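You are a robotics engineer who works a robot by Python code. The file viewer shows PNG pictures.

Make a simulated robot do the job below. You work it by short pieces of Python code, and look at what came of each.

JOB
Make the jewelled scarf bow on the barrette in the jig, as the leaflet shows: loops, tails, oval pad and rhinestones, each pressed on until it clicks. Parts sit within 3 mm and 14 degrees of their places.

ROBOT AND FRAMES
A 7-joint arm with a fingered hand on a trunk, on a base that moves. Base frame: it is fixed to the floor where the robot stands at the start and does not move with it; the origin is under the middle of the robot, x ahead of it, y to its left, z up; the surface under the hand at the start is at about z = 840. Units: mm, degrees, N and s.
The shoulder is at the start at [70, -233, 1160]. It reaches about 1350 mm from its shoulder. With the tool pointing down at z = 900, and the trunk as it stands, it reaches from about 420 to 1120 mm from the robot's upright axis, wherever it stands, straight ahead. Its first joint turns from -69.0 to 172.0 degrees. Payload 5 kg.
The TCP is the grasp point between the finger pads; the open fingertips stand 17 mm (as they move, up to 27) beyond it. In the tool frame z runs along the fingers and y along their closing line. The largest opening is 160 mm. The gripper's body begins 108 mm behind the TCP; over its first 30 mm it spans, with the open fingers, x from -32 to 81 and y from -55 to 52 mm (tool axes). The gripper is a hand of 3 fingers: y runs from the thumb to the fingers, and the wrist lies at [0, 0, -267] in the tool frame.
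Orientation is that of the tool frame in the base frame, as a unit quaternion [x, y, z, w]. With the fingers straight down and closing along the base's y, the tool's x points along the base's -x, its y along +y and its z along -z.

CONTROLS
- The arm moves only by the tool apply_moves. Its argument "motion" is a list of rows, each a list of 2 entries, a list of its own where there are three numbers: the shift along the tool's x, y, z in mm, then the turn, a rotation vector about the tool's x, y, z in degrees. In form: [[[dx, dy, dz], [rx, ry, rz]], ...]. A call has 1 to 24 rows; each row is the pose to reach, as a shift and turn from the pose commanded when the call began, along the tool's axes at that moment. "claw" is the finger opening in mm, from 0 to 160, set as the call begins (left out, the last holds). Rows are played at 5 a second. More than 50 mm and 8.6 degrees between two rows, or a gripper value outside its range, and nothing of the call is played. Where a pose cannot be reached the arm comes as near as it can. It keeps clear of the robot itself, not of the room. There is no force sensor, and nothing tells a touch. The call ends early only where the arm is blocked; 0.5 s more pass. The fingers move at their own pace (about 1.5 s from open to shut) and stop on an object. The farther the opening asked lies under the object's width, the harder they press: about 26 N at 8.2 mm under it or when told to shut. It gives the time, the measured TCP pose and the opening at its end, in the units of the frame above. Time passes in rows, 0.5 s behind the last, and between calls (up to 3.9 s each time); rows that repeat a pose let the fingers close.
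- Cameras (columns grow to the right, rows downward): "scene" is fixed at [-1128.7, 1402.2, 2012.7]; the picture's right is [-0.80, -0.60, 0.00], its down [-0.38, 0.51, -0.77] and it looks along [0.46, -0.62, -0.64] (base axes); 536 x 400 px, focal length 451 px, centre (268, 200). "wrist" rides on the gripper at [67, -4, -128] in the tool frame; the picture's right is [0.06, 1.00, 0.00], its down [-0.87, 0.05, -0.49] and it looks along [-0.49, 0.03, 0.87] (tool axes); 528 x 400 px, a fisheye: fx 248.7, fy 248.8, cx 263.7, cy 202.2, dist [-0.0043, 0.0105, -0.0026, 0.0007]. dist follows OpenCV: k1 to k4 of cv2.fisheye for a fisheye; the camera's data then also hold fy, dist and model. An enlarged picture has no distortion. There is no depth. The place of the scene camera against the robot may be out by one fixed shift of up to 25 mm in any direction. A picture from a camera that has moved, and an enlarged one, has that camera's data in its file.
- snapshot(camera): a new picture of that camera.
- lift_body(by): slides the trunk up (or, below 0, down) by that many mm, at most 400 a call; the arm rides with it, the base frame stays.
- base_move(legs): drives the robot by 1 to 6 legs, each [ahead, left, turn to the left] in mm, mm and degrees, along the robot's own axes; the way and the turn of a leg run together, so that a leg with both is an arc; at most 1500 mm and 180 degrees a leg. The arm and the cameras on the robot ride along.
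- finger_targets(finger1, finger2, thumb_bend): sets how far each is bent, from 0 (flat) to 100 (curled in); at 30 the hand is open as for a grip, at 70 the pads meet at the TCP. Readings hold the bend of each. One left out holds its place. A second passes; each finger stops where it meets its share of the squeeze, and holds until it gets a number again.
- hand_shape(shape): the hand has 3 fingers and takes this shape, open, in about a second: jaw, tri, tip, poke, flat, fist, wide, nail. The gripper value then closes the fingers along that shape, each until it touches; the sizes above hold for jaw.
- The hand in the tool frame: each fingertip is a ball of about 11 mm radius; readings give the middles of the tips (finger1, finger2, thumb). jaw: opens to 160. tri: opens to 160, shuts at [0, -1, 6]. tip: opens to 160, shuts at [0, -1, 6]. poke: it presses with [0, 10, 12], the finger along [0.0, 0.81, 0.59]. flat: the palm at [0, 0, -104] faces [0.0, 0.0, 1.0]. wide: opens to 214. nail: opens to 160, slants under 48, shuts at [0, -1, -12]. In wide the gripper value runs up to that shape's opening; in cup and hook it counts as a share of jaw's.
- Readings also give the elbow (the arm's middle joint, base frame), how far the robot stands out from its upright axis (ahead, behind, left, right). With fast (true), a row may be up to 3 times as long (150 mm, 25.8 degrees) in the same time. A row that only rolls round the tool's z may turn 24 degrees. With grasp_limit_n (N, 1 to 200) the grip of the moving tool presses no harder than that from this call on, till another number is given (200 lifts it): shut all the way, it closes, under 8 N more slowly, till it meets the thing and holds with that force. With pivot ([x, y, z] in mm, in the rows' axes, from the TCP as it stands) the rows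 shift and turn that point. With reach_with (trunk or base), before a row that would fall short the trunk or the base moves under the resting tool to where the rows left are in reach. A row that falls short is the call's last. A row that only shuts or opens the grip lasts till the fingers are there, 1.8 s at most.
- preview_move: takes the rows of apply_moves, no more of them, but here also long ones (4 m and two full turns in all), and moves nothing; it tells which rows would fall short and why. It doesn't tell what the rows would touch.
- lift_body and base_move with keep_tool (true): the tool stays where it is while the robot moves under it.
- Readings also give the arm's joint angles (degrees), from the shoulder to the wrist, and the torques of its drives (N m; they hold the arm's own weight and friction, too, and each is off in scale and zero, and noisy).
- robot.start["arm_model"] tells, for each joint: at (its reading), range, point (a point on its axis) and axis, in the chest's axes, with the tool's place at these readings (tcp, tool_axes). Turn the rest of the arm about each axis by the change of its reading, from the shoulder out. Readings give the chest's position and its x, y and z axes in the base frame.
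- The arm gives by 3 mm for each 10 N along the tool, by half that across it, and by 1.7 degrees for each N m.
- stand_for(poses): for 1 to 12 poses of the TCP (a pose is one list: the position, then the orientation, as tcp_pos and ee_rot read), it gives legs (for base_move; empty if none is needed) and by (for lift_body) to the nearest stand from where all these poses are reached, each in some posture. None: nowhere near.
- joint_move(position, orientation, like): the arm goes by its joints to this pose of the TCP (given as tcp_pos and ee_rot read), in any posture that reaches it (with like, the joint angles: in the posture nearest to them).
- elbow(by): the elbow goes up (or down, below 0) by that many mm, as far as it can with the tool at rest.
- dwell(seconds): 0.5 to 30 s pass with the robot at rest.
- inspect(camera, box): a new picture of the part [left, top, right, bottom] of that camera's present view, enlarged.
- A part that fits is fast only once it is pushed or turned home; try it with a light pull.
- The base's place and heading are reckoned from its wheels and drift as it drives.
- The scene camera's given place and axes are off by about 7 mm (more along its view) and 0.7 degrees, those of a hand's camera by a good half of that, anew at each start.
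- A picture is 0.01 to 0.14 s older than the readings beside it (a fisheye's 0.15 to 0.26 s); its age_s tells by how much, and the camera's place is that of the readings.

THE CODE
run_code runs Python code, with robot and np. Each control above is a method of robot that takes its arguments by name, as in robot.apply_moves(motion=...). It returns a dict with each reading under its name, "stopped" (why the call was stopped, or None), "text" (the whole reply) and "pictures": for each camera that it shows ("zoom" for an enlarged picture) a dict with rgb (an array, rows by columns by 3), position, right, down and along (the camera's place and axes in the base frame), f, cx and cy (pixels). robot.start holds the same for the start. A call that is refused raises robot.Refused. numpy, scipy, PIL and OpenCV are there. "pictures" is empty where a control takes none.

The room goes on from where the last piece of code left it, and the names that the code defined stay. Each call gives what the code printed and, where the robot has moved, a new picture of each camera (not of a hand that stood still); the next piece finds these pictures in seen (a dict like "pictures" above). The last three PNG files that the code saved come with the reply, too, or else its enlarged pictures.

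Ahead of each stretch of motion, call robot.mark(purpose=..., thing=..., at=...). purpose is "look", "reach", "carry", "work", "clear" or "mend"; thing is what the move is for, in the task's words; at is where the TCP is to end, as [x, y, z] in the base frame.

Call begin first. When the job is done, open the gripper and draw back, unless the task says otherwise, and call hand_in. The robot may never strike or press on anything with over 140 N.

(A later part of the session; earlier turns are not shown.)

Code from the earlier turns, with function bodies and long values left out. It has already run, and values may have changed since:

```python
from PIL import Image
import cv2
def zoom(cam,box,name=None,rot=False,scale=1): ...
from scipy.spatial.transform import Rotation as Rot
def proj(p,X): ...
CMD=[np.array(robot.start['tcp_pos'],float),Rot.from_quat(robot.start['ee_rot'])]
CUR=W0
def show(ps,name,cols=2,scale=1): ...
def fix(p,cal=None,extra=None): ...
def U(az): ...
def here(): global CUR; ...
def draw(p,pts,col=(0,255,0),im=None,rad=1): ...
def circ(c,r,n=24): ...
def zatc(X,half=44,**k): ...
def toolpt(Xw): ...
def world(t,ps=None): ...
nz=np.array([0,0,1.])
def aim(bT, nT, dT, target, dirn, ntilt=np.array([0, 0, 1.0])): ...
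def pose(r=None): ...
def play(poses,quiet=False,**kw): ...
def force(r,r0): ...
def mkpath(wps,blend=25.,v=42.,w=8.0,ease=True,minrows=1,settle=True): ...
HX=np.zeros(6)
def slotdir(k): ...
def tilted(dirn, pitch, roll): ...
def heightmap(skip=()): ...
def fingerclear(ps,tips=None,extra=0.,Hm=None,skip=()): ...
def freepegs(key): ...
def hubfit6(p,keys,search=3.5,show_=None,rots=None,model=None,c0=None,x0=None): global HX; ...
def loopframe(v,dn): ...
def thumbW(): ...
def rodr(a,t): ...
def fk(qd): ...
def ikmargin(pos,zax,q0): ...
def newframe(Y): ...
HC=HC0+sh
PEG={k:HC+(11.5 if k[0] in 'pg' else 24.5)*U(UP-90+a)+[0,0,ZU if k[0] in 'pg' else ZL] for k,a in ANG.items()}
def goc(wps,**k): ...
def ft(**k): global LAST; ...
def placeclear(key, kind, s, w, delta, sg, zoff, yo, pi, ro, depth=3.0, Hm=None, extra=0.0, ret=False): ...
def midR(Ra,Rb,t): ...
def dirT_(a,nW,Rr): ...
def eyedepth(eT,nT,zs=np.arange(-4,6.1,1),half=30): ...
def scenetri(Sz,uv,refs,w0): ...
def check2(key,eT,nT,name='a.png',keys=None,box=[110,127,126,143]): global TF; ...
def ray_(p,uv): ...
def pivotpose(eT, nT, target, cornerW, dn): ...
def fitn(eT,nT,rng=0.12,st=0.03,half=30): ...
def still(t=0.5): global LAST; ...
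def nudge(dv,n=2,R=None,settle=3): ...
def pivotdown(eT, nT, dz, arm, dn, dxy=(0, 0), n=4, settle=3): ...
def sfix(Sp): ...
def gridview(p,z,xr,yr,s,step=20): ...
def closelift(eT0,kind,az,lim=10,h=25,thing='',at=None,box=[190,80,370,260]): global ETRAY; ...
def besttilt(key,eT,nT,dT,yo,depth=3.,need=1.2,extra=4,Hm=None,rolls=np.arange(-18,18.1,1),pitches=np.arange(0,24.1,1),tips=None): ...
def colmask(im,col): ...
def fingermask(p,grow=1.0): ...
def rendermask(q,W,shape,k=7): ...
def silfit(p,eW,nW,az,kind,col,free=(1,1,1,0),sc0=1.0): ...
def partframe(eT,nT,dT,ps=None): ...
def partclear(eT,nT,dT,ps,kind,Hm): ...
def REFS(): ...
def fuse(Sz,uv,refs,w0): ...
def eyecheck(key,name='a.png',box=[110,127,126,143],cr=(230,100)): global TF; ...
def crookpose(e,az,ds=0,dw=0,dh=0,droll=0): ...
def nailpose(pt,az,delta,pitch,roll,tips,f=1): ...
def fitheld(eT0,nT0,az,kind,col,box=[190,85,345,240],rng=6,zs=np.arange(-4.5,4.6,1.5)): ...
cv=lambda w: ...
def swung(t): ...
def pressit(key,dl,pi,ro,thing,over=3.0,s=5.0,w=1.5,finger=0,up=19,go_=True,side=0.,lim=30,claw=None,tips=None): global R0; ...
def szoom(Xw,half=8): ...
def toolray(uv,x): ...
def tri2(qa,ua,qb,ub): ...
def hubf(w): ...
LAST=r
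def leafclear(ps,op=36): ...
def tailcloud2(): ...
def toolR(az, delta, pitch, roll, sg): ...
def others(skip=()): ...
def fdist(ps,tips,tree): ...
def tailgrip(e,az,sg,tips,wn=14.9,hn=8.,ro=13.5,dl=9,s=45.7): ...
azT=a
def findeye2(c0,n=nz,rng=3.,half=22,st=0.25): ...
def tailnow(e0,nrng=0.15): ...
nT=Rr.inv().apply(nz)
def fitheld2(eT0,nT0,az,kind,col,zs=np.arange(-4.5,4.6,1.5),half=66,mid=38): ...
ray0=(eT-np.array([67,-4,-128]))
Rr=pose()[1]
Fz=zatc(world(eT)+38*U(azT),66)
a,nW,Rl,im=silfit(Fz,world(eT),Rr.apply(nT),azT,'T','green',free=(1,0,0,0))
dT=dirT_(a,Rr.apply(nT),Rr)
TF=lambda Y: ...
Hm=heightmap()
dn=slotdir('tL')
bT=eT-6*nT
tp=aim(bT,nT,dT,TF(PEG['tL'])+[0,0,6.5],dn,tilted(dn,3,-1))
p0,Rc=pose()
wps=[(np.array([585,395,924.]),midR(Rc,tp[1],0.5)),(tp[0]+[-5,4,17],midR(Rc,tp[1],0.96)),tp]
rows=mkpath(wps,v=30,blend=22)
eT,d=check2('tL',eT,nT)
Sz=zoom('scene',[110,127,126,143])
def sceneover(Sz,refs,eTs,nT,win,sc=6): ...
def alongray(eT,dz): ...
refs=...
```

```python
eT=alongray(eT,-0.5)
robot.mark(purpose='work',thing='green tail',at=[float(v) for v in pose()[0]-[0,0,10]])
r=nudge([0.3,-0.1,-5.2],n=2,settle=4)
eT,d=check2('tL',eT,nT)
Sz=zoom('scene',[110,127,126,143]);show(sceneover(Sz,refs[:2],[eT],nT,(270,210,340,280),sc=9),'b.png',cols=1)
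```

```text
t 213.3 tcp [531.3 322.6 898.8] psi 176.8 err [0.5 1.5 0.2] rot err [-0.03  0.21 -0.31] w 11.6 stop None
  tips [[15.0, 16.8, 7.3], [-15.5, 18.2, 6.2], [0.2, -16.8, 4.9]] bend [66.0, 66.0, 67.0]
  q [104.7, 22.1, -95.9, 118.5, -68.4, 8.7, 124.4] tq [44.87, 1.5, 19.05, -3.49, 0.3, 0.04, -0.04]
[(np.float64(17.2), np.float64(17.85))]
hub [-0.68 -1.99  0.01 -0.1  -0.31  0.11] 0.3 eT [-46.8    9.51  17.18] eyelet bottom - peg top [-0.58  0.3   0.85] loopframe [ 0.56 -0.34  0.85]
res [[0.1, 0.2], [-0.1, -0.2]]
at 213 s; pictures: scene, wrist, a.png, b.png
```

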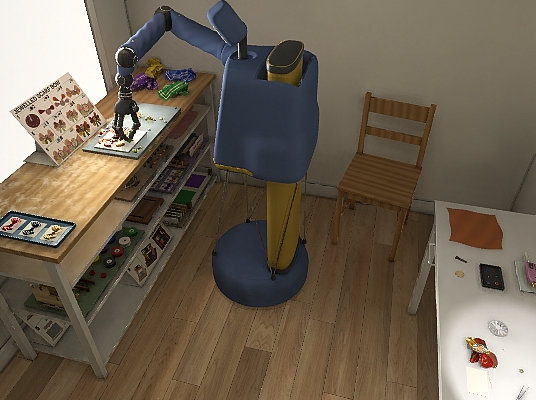

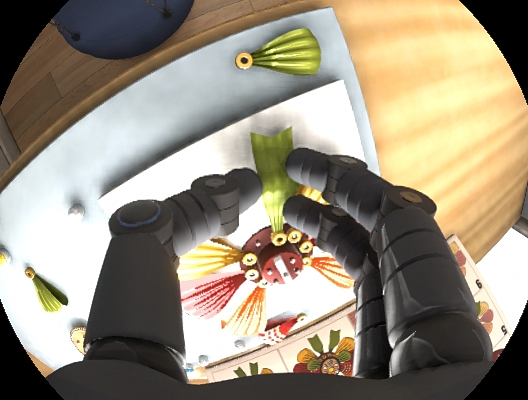

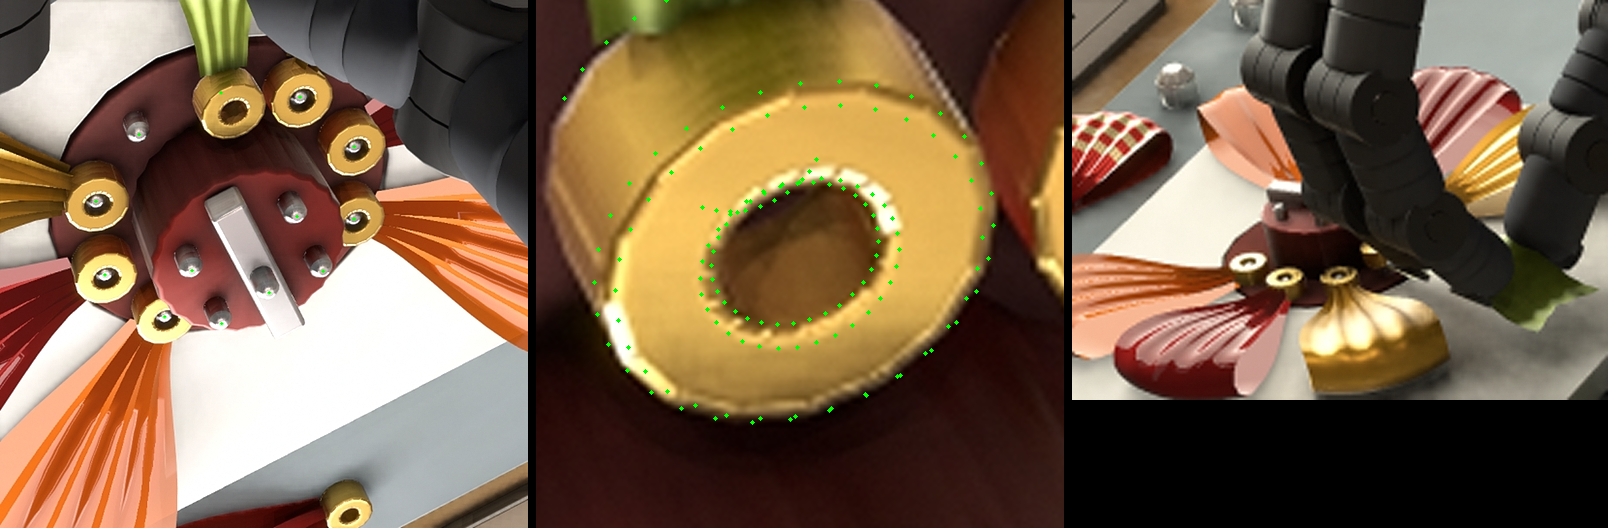

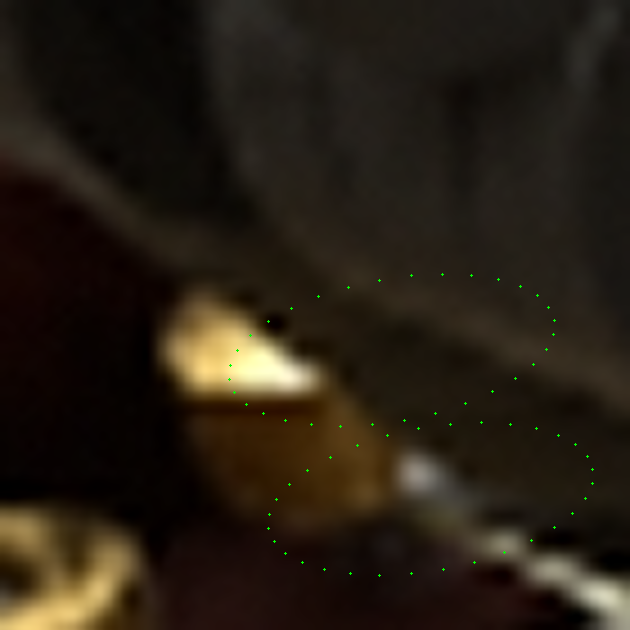

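```python
def R2():return [(TF(PEG['dL'])+[0,0,1.3],(180+131/4,130+589/4)),(TF(PEG['yL'])+[0,0,1.3],(180+346/4,130+580/4))]
show(sceneover(Sz,R2(),[alongray(eT,z) for z in(-1,0,1)],nT,(270,215,340,285),sc=7),'b.png',cols=3)
for z in(-1,0,1):print(z,np.round(world(alongray(eT,z)-6*nT)-TF(PEG['tL']),2))
```

```text
res [[0.1, 0.2], [-0.1, -0.2]]
-1 [-1.29 -0.02  1.87]
0 [-0.58  0.3   0.85]
1 [ 0.13  0.61 -0.16]
at 213 s; pictures: b.png
```

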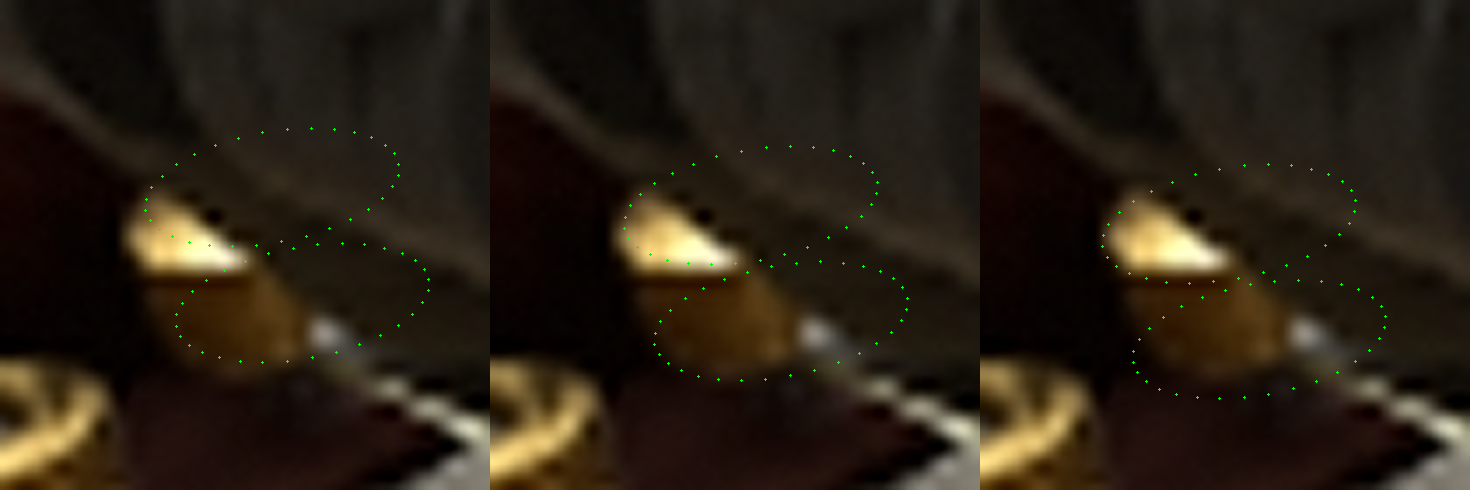

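```python
eT=alongray(eT,0.4);R0=dict(LAST)
r=nudge([0.2,-0.3,-4.0],n=4,settle=3)
print(force(LAST,R0))
eT,d=check2('tL',eT,nT)
Sz=zoom('scene',[110,127,126,143]);show(sceneover(Sz,R2(),[eT],nT,(270,215,340,285),sc=8),'b.png',cols=1)
Hm=heightmap();print(fingerclear(pose(),Hm=Hm),partclear(eT,nT,dT,pose(),'T',Hm))
```

```text
t 214.8 tcp [529.9 324.  896.3] psi 176.8 err [-1.1  3.2  1.7] rot err [-0.03  0.21 -0.31] w 11.6 stop None
  tips [[15.0, 16.8, 7.3], [-15.5, 18.2, 6.2], [0.2, -16.8, 4.9]] bend [66.0, 66.0, 67.0]
  q [104.5, 22.0, -96.0, 118.6, -68.3, 8.4, 124.5] tq [45.65, 1.55, 18.82, -2.67, 0.58, -0.01, -0.11]
[ 0.2 -0.5 -0.7]
[(np.float64(18.0), np.float64(13.28))]
hub [-0.27  0.34  0.44  0.08 -0.12  0.2 ] 0.37 eT [-46.69   9.07  17.97] eyelet bottom - peg top [-1.92 -0.03 -2.76] loopframe [ 1.92 -0.1  -2.76]
res [[0.1, 0.2], [-0.1, -0.2]]
[8.8 3.8 4. ] 4.2
at 215 s; pictures: scene, wrist, a.png, b.png
```

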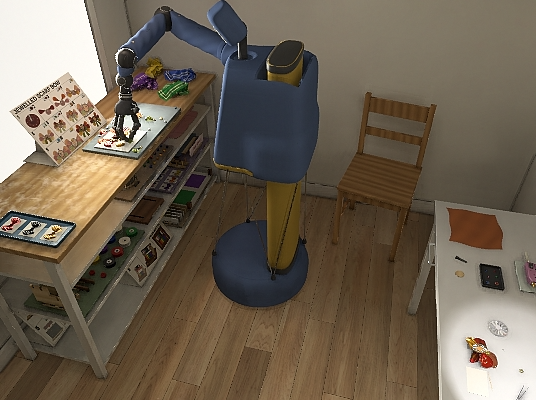

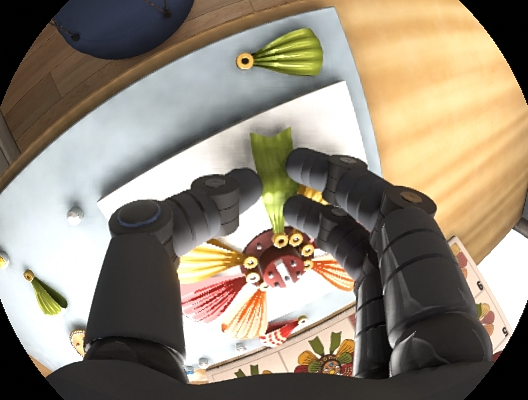

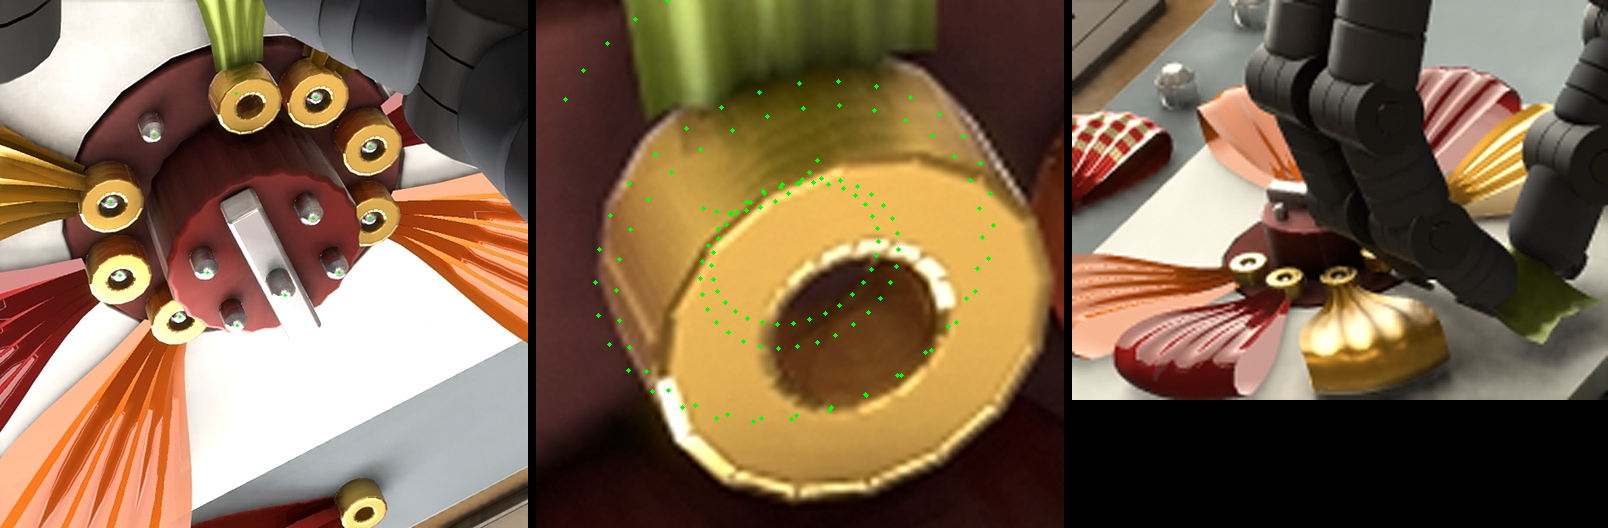

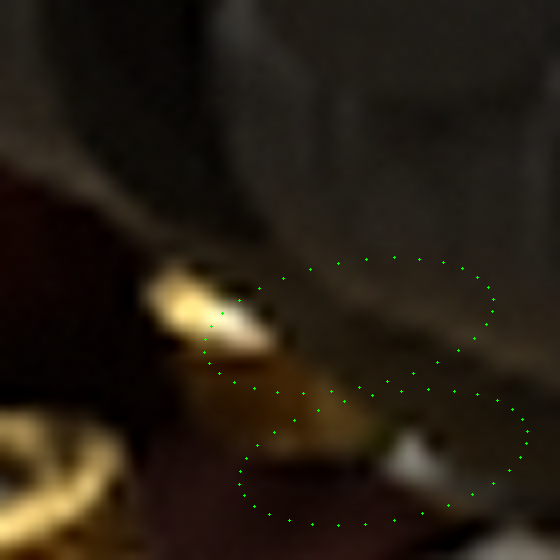

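```python
Rr=pose()[1]
c0,s,p=findeye2(world(eT)+[0,0,3],Rr.apply(nT),rng=3);e_=toolpt(c0)
e_,n_,sc,iv=fitn(e_,nT,half=22);print(e_,n_,sc)
ims=sceneover(Sz,R2(),[alongray(e_,z) for z in(-1.5,0,1.5)],n_,(270,215,340,285),sc=7)
show(ims+[cv2.resize(iv,(490,490))],'b.png',cols=4)
for z in(-1.5,0,1.5):print(z,np.round(world(alongray(e_,z)-6*n_)-TF(PEG['tL']),2))
```

```text
[-46.97303291  10.48822885  15.15525682] [ 0.03876624  0.25409651 -0.96640165] 17.812763
res [[0.1, 0.2], [-0.1, -0.2]]
-1.5 [-2.38 -0.03  1.79]
0 [-1.3   0.46  0.27]
1.5 [-0.23  0.94 -1.26]
at 215 s; pictures: b.png
```

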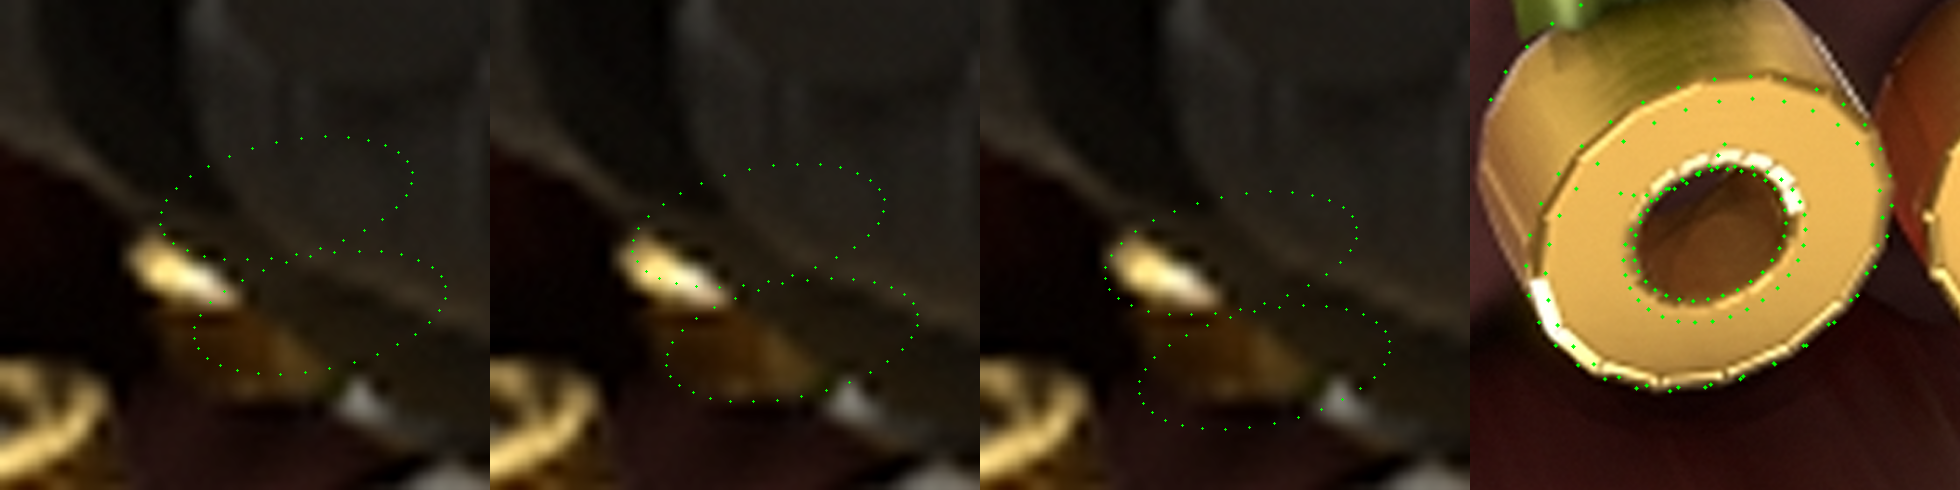

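```python
eT=alongray(e_,0.8);nT=n_
b=CMD[0]+[0.8,-0.6,0]
r=play([(b-[0,0,z],CMD[1]) for z in (0,0.5,1.2,1.8,1.81,1.82,1.83)])
print(force(LAST,R0))
def check3(key,eT,nT,dzs=(-1.5,0,1.5),win=(270,215,340,285),refs=None,name='b.png'):
    global TF
    H=zatc(HC+[0,0,880],52);x,TF,n,rms=hubfit6(H,freepegs(key));Rr=pose()[1]
    c0,s,p=findeye2(world(eT),Rr.apply(nT),rng=2.5);e_,n_,sc,iv=fitn(toolpt(c0),nT,rng=0.06,half=22)
    print('hub',np.round(x,2),round(rms,2),'eT',np.round(e_,2),np.round(n_,3),round(sc,1))
    Sz=zoom('scene',[110,127,126,143]);ims=sceneover(Sz,(refs or R2)(),[alongray(e_,z) for z in dzs],n_,win,sc=7)
    for z in dzs:print(z,np.round(world(alongray(e_,z)-6*n_)-TF(PEG[key]),2))
    show(ims+[cv2.resize(iv,(490,490)),cv2.resize(H['rgb'],(490,490)),Sz['rgb'][:,23:513]],name,cols=3);return e_,n_
eT,nT=check3('tL',eT+[0,0,0],nT)
```

```text
t 216.3 tcp [531.  322.4 893.4] psi 176.8 err [-0.8  2.2  0.6] rot err [-0.03  0.21 -0.31] w 11.6 stop None
  tips [[15.0, 16.8, 7.3], [-15.5, 18.2, 6.2], [0.2, -16.8, 4.9]] bend [66.0, 66.0, 67.0]
  q [104.3, 22.2, -96.1, 118.7, -68.3, 8.2, 124.3] tq [46.36, 1.12, 16.81, -3.07, 0.28, 0.09, 0.07]
[ 0.2  0.4 -0.2]
hub [-0.12 -0.33  0.12  0.01 -0.04  0.38] 0.34 eT [-48.38  11.29  16.02] [ 0.095  0.306 -0.947] 18.1
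res [[0.1, 0.1], [-0.1, -0.1]]
-1.5 [ 0.35 -0.35 -1.91]
0 [ 1.43  0.14 -3.43]
1.5 [ 2.52  0.63 -4.95]
at 216 s; pictures: scene, wrist, b.png
```

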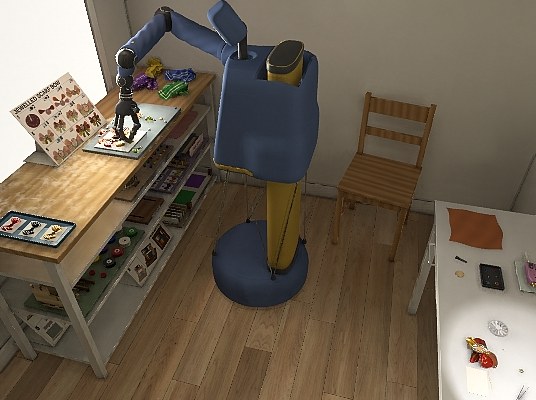

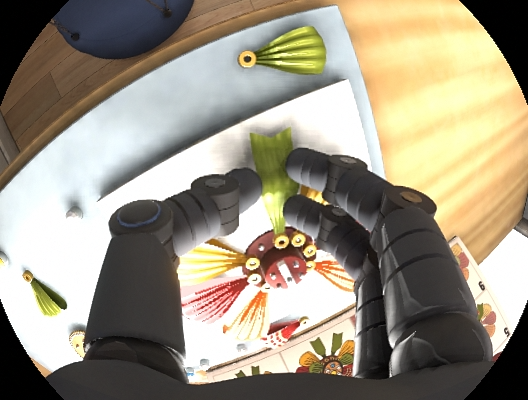

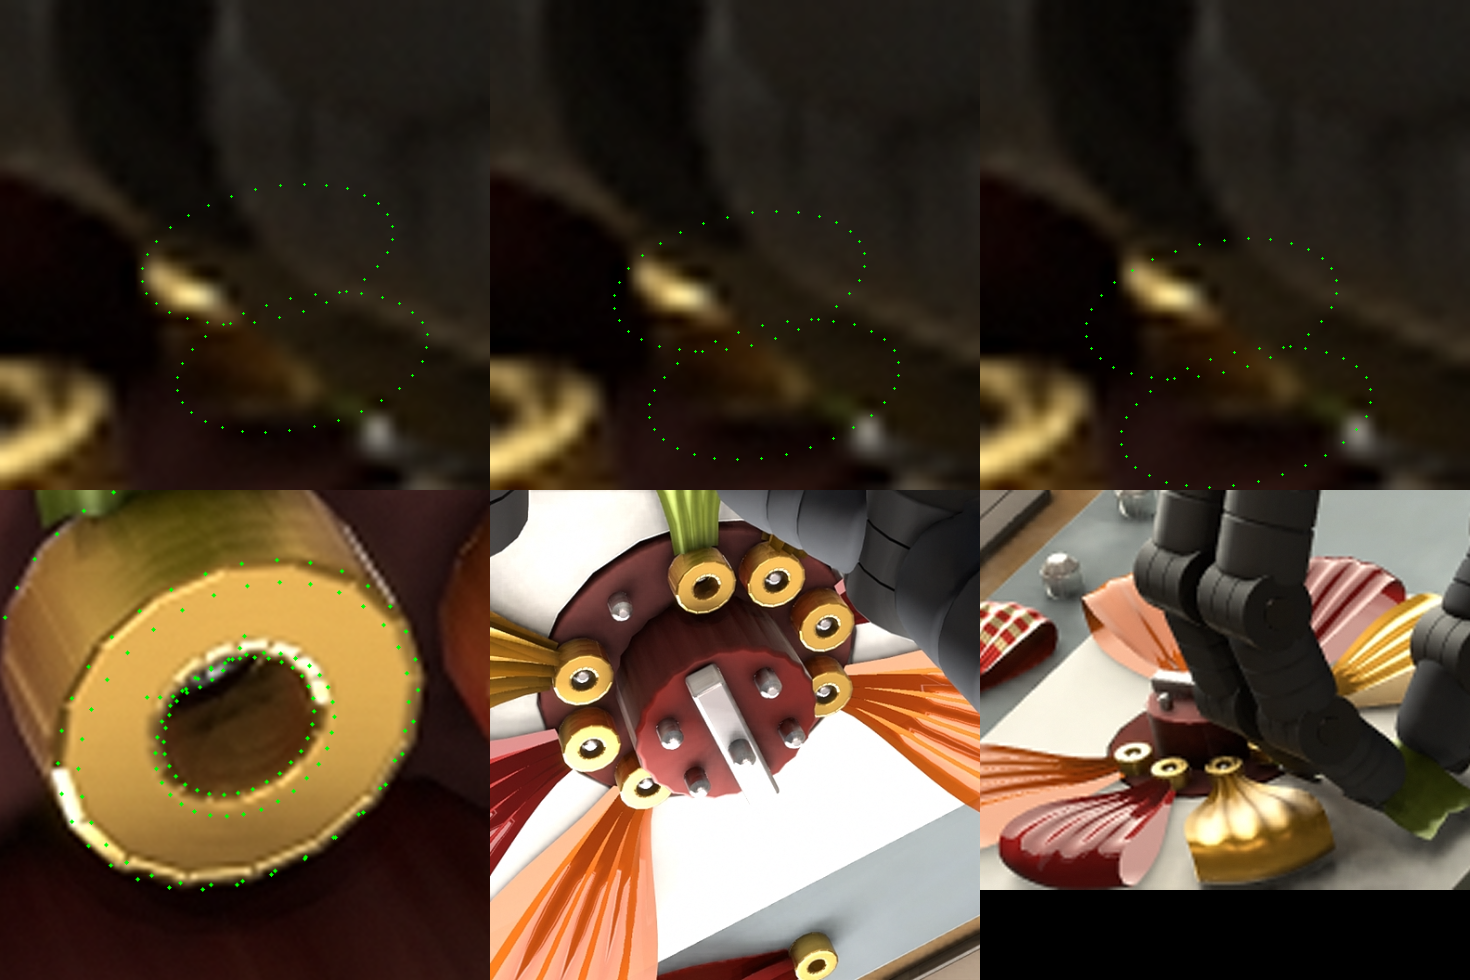

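```python
here()
print(LAST['text'])
e_,n_=check3('tL',eT,nT)
show([robot.snapshot(camera='wrist')['pictures']['wrist']['rgb'],zoom('scene',[85,105,165,165])],'a.png',cols=2)
```

```text
time: 216.3
tcp_pos: [531.0, 322.4, 893.4]
ee_rot: [0.034, 0.991, 0.122, -0.045]
gripper_width: 11.6
shape: tip
bend: [66.0, 66.0, 67.0]
fingertips: [[15.0, 16.8, 7.3], [-15.5, 18.2, 6.2], [0.2, -16.8, 4.9]]
joint angles: [104.3, 22.2, -96.1, 118.7, -68.3, 8.2, 124.3]
joint torques: [46.36, 1.12, 16.81, -3.07, 0.28, 0.09, 0.07]
elbow: [695.8, -168.0, 1289.3]
joints allow a turn about the tool's z of: [50.0, -300.0]
trunk travel left (down, up): [-549.0, 391.0]
robot x, y, heading: [-4.1, 0.6, 21.4]
stands out: [676.0, 280.0, 280.0, 489.0]
chest position: [6.2, -1.1, 1157.5]
chest axes: [[0.9304, 0.3665, -0.0046], [-0.3665, 0.9304, 0.0025], [0.0051, -0.0006, 1.0]]
hub [-0.52 -0.48  0.57 -0.11  0.46  0.39] 0.35 eT [-48.31  11.19  16.09] [ 0.125  0.252 -0.96 ] 18.3
res [[0.1, -0.1], [-0.1, 0.1]]
-1.5 [ 0.96  0.07 -2.68]
0 [ 2.04  0.56 -4.2 ]
1.5 [ 3.13  1.04 -5.72]
at 216 s; pictures: b.png, a.png
```

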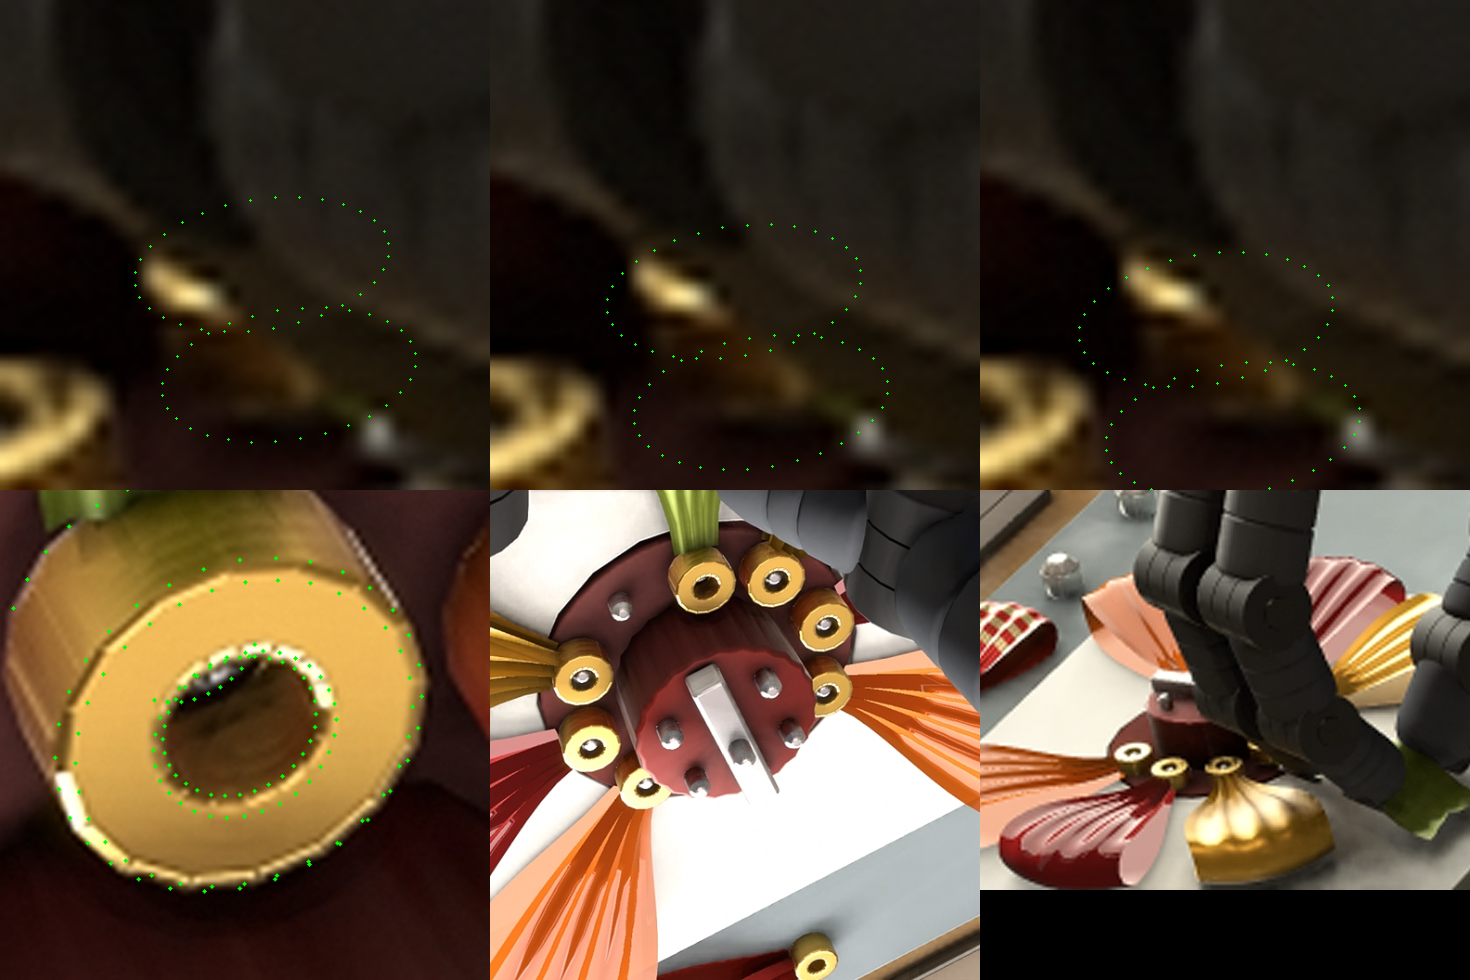

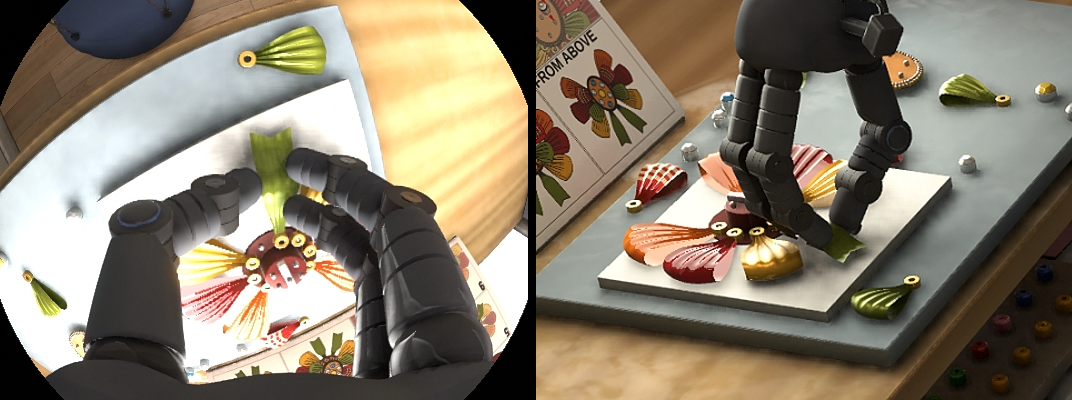

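```python
eT=alongray(e_,-1.2);nT=n_
dn=slotdir('tL')
print(fingerclear(pose(),LAST['fingertips'],Hm=heightmap()), loopframe(world(eT-6*nT)-TF(PEG['tL']),dn))
robot.mark(purpose='carry',thing='left green tail',at=[float(v) for v in pose()[0]])
pivotdown(eT,nT,1.5,50,dn)
here()
e_,n_=check3('tL',eT,nT)
```

```text
[5.3 2.3 0.8] [-1.18 -0.08 -2.98]
t 217.8 tcp [531.9 322.6 892.9] psi 176.5 err [-0.5  2.4  0.2] rot err [-0.13 -0.01 -0.1 ] w 11.6 stop None
  tips [[15.0, 16.8, 7.3], [-15.5, 18.2, 6.2], [0.2, -16.8, 4.9]] bend [66.0, 66.0, 67.0]
  q [103.8, 22.5, -95.9, 117.9, -68.1, 9.4, 124.0] tq [45.28, 1.72, 17.02, -1.37, 0.23, -0.12, 0.19]
hub [ 0.09 -2.84  1.59 -0.37 -0.36  0.15] 0.34 eT [-48.04  11.4   14.78] [ 0.067  0.307 -0.95 ] 17.7
res [[0.1, 0.2], [-0.1, -0.2]]
-1.5 [ 0.72 -0.19 -2.01]
0 [ 1.78  0.29 -3.56]
1.5 [ 2.84  0.77 -5.11]
at 218 s; pictures: scene, wrist, b.png
```

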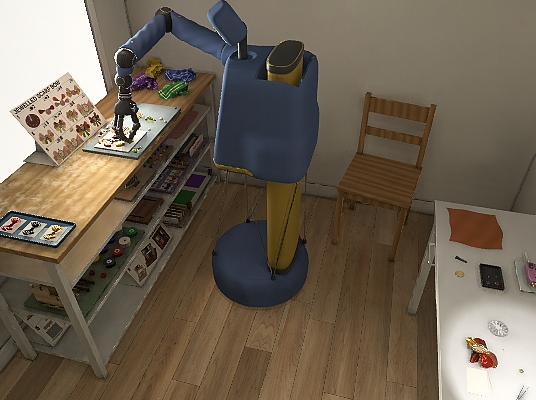

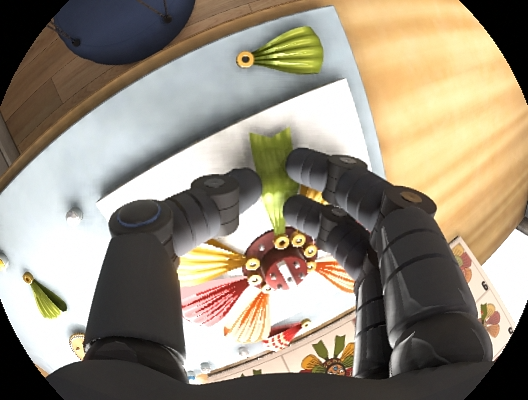

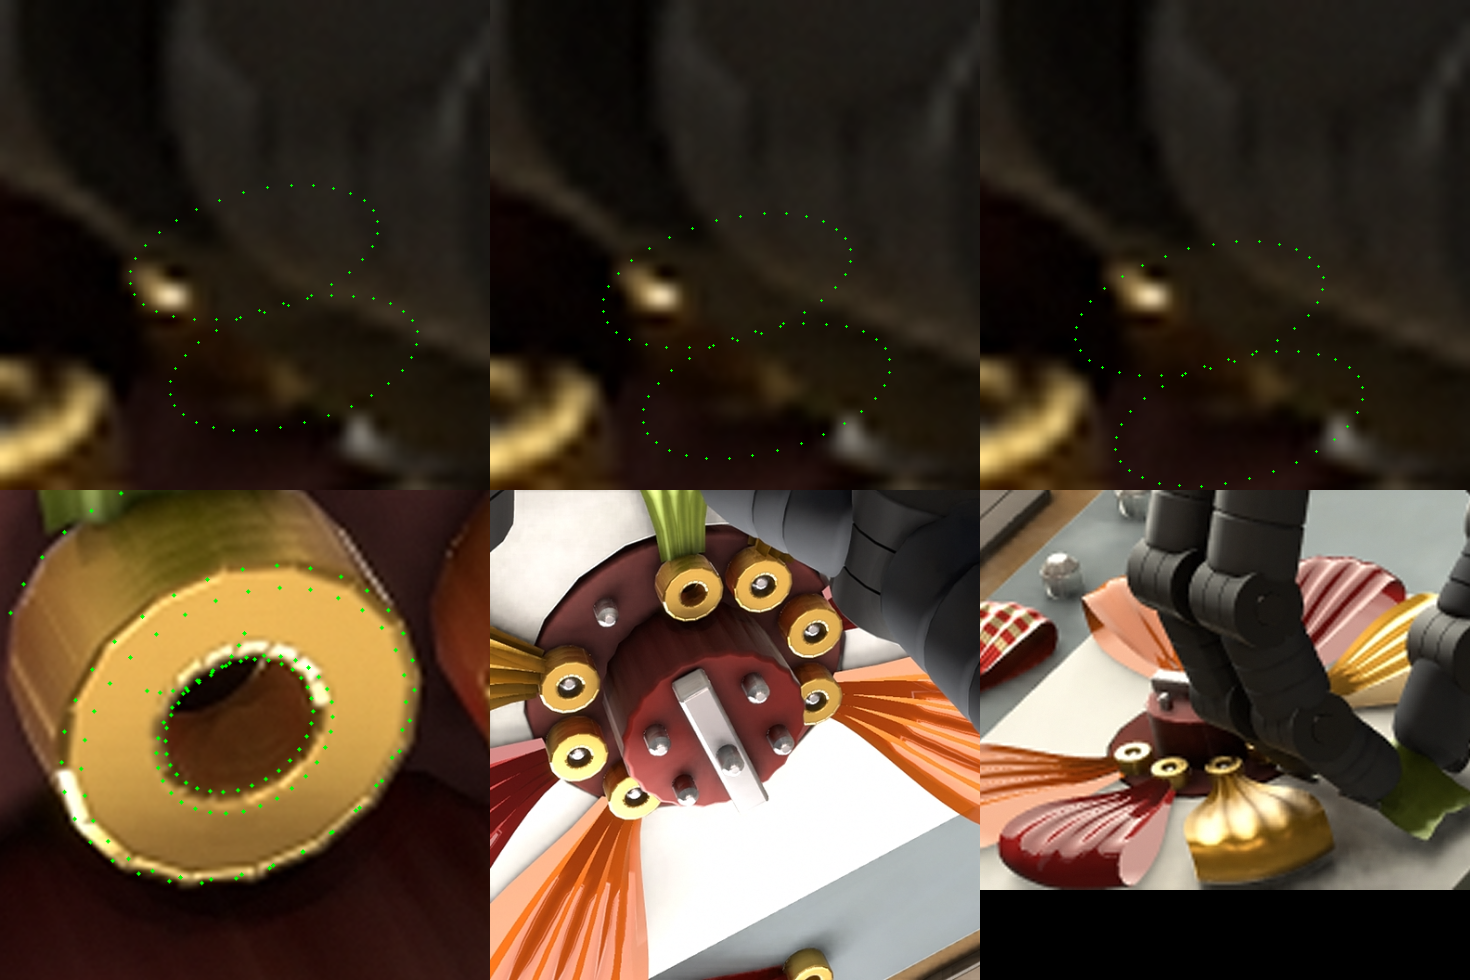

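```python
H=zatc(HC+[0,0,880],52);x,TF,n,rms=hubfit6(H,freepegs('tL'));print(x,rms)
def pegpts(pk):
    return np.vstack([circ(pk,0.6,8),circ(pk-[0,0,1.6],2.1,24),circ(pk-[0,0,4.7],1.8,24)])
ims=[]
for k in ['tL','tR']:
    p=zatc(TF(PEG[k])+[0,0,1],22)
    ims.append(p['rgb']);ims.append(draw(p,pegpts(TF(PEG[k]))))
show(ims,'a.png',cols=2)
```

```text
[ 0.4744469  -2.69405671  1.17917075 -0.32195045 -0.42708402  0.28665117] 0.34049424205798745
at 218 s; pictures: a.png
```

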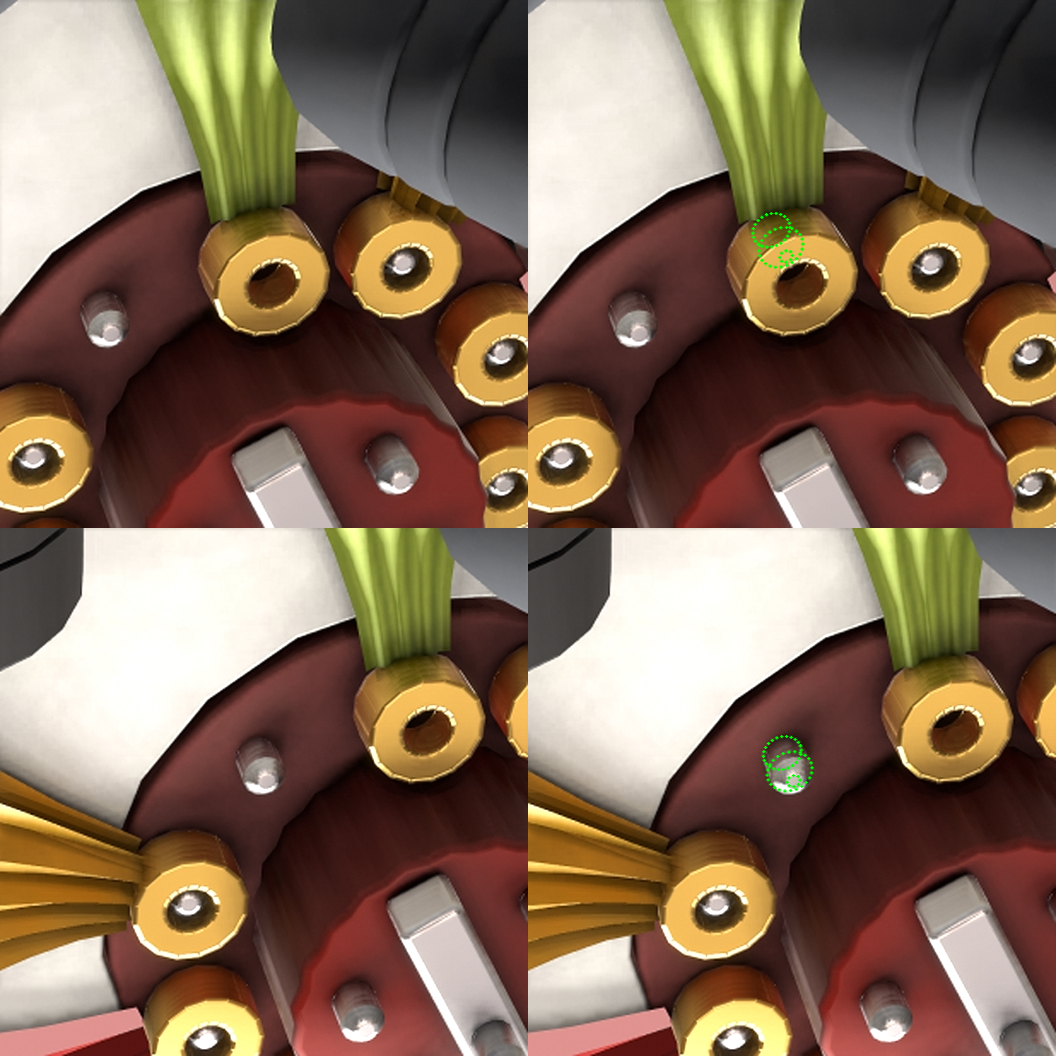

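```python
eT=alongray(e_,-2.2);nT=n_
robot.mark(purpose='carry',thing='left green tail',at=[float(v) for v in pose()[0]])
pivotdown(eT,nT,1.0,48,dn,dxy=0.75*U(dn)[:2],n=3,settle=4)
here()
def pegview(key,name='a.png',half=22):
    global TF
    H=zatc(HC+[0,0,880],52);x,TF,n,rms=hubfit6(H,freepegs(key));print('hub',np.round(x,2),round(rms,2))
    p=zatc(TF(PEG[key])+[0,0,1],half)
    show([p['rgb'],draw(p,pegpts(TF(PEG[key]))),zoom('scene',[110,127,126,143])],name,cols=3);return p
p=pegview('tL')
```

```text
t 219.3 tcp [531.8 322.5 892.6] psi 176.3 err [-0.3  2.3 -0. ] rot err [ 0.08 -0.18 -0.02] w 11.6 stop None
  tips [[15.0, 16.8, 7.3], [-15.5, 18.2, 6.2], [0.2, -16.8, 4.9]] bend [66.0, 66.0, 67.0]
  q [103.5, 22.6, -95.7, 117.3, -68.0, 10.6, 123.6] tq [45.11, 1.2, 18.19, -1.85, 0.23, 0.25, 0.19]
hub [ 0.52 -0.5   1.39 -0.41 -0.33  0.01] 0.35
at 219 s; pictures: scene, wrist, a.png
```

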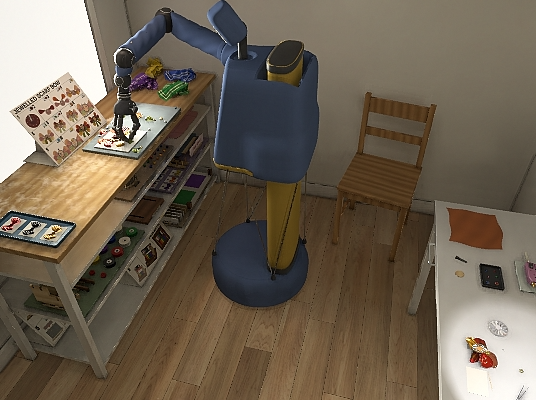

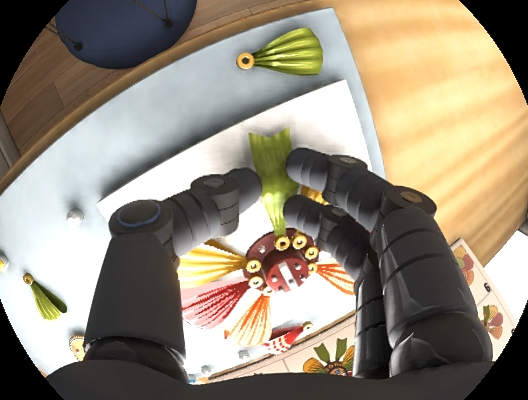

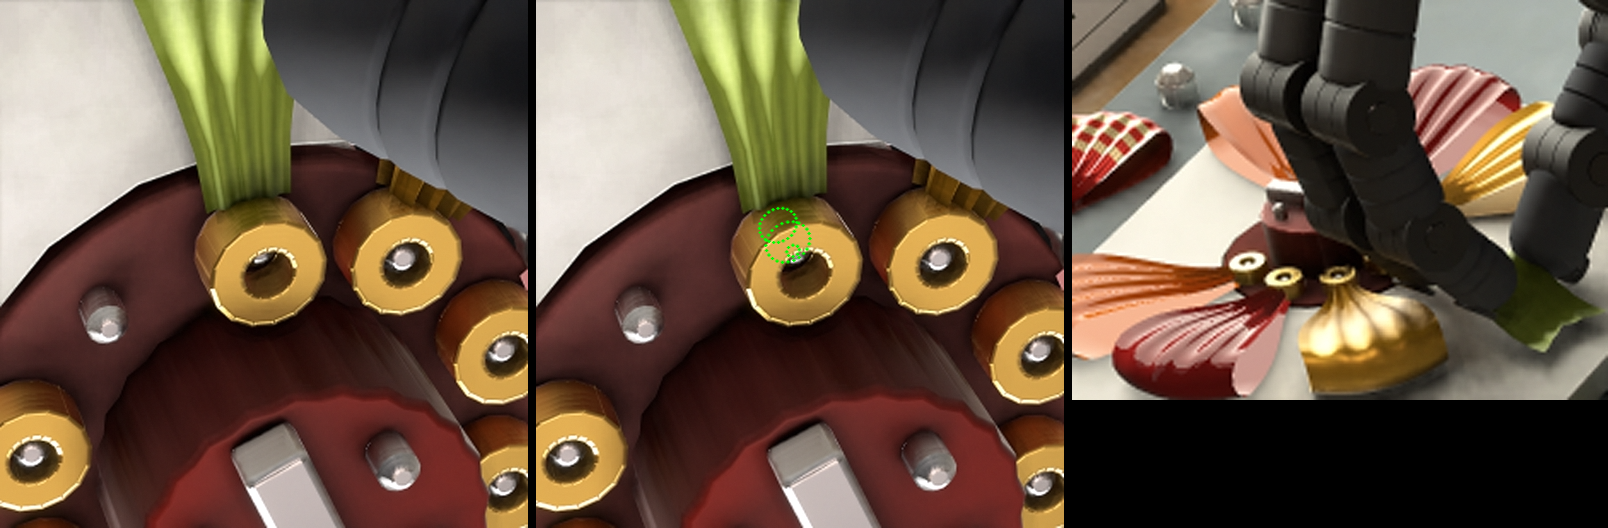

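```python
pivotdown(eT,nT,1.6,46,dn,dxy=0.25*U(dn)[:2],n=3,settle=3)
here()
p=pegview('tL')
print(fingerclear(pose(),LAST['fingertips'],Hm=heightmap()))
```

```text
t 220.6 tcp [532.2 321.4 893.3] psi 176.4 err [-0.5  1.1  0.7] rot err [ 0.1  -0.06 -0.14] w 11.6 stop None
  tips [[15.0, 16.8, 7.3], [-15.5, 18.2, 6.2], [0.2, -16.8, 4.9]] bend [66.0, 66.0, 67.0]
  q [103.0, 23.0, -95.4, 116.2, -67.8, 12.6, 122.8] tq [44.88, 1.75, 16.53, -3.25, 0.3, 0.02, 0.21]
hub [-0.7  -1.23  0.57 -0.43 -0.19 -0.  ] 0.12
[6.7 2.1 1.7]
at 221 s; pictures: scene, wrist, a.png
```

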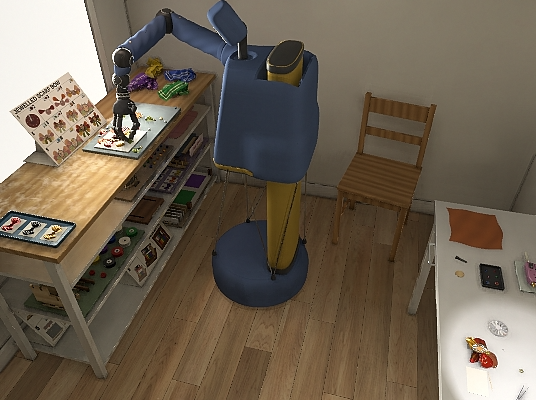

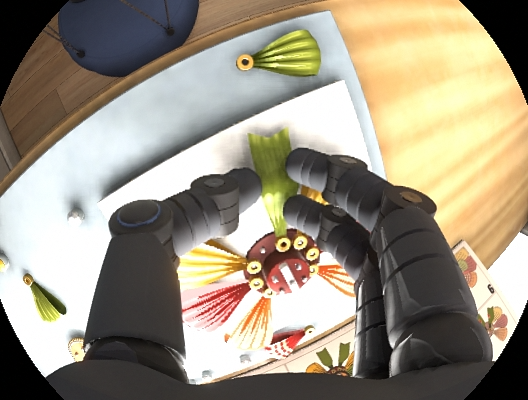

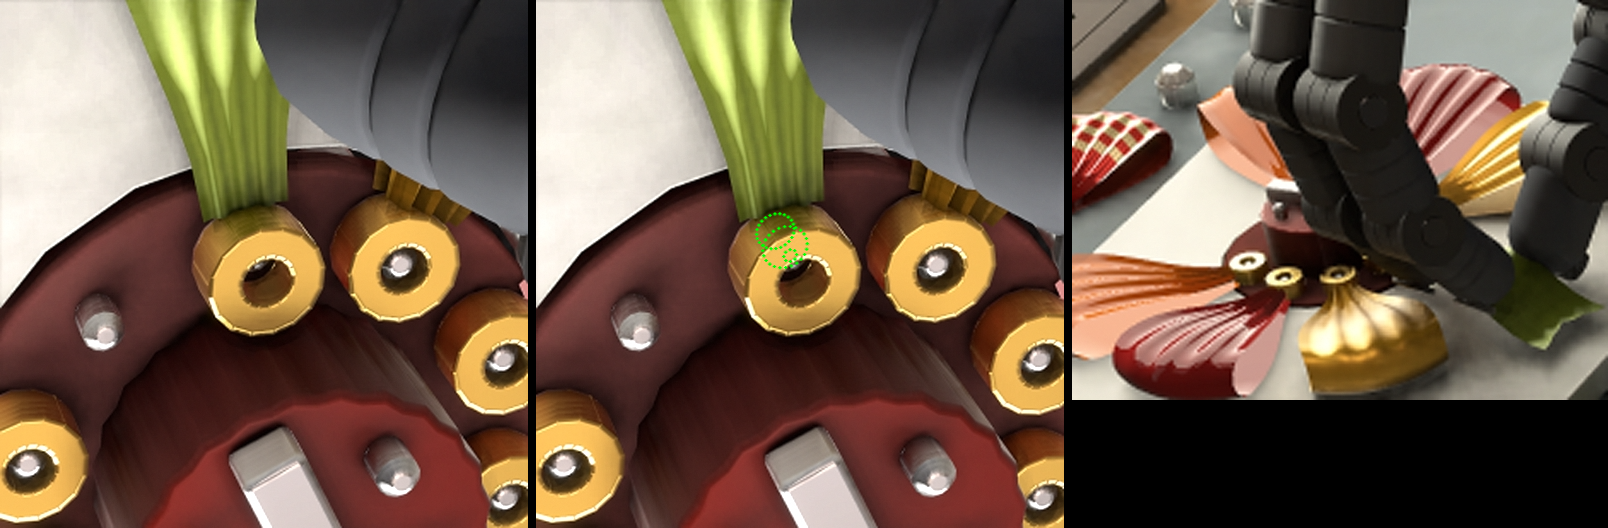

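```python
pivotdown(eT,nT,0.9,50,dn,dxy=1.05*U(dn)[:2],n=3,settle=4)
here()
p=pegview('tL')
print(fingerclear(pose(),LAST['fingertips'],Hm=heightmap()))
```

```text
t 222.1 tcp [532.1 321.  892.8] psi 176.3 err [0.  0.8 0.3] rot err [-0.02  0.18 -0.02] w 11.6 stop None
  tips [[15.0, 16.8, 7.3], [-15.5, 18.2, 6.2], [0.2, -16.8, 4.9]] bend [67.0, 66.0, 67.0]
  q [102.6, 23.3, -95.3, 115.8, -67.6, 13.5, 122.4] tq [45.52, 1.35, 16.84, -3.54, 0.35, 0.07, 0.11]
hub [ 0.64 -1.34  0.5  -0.41 -0.16  0.28] 0.18
[6.4 2.3 1.2]
at 222 s; pictures: scene, wrist, a.png
```

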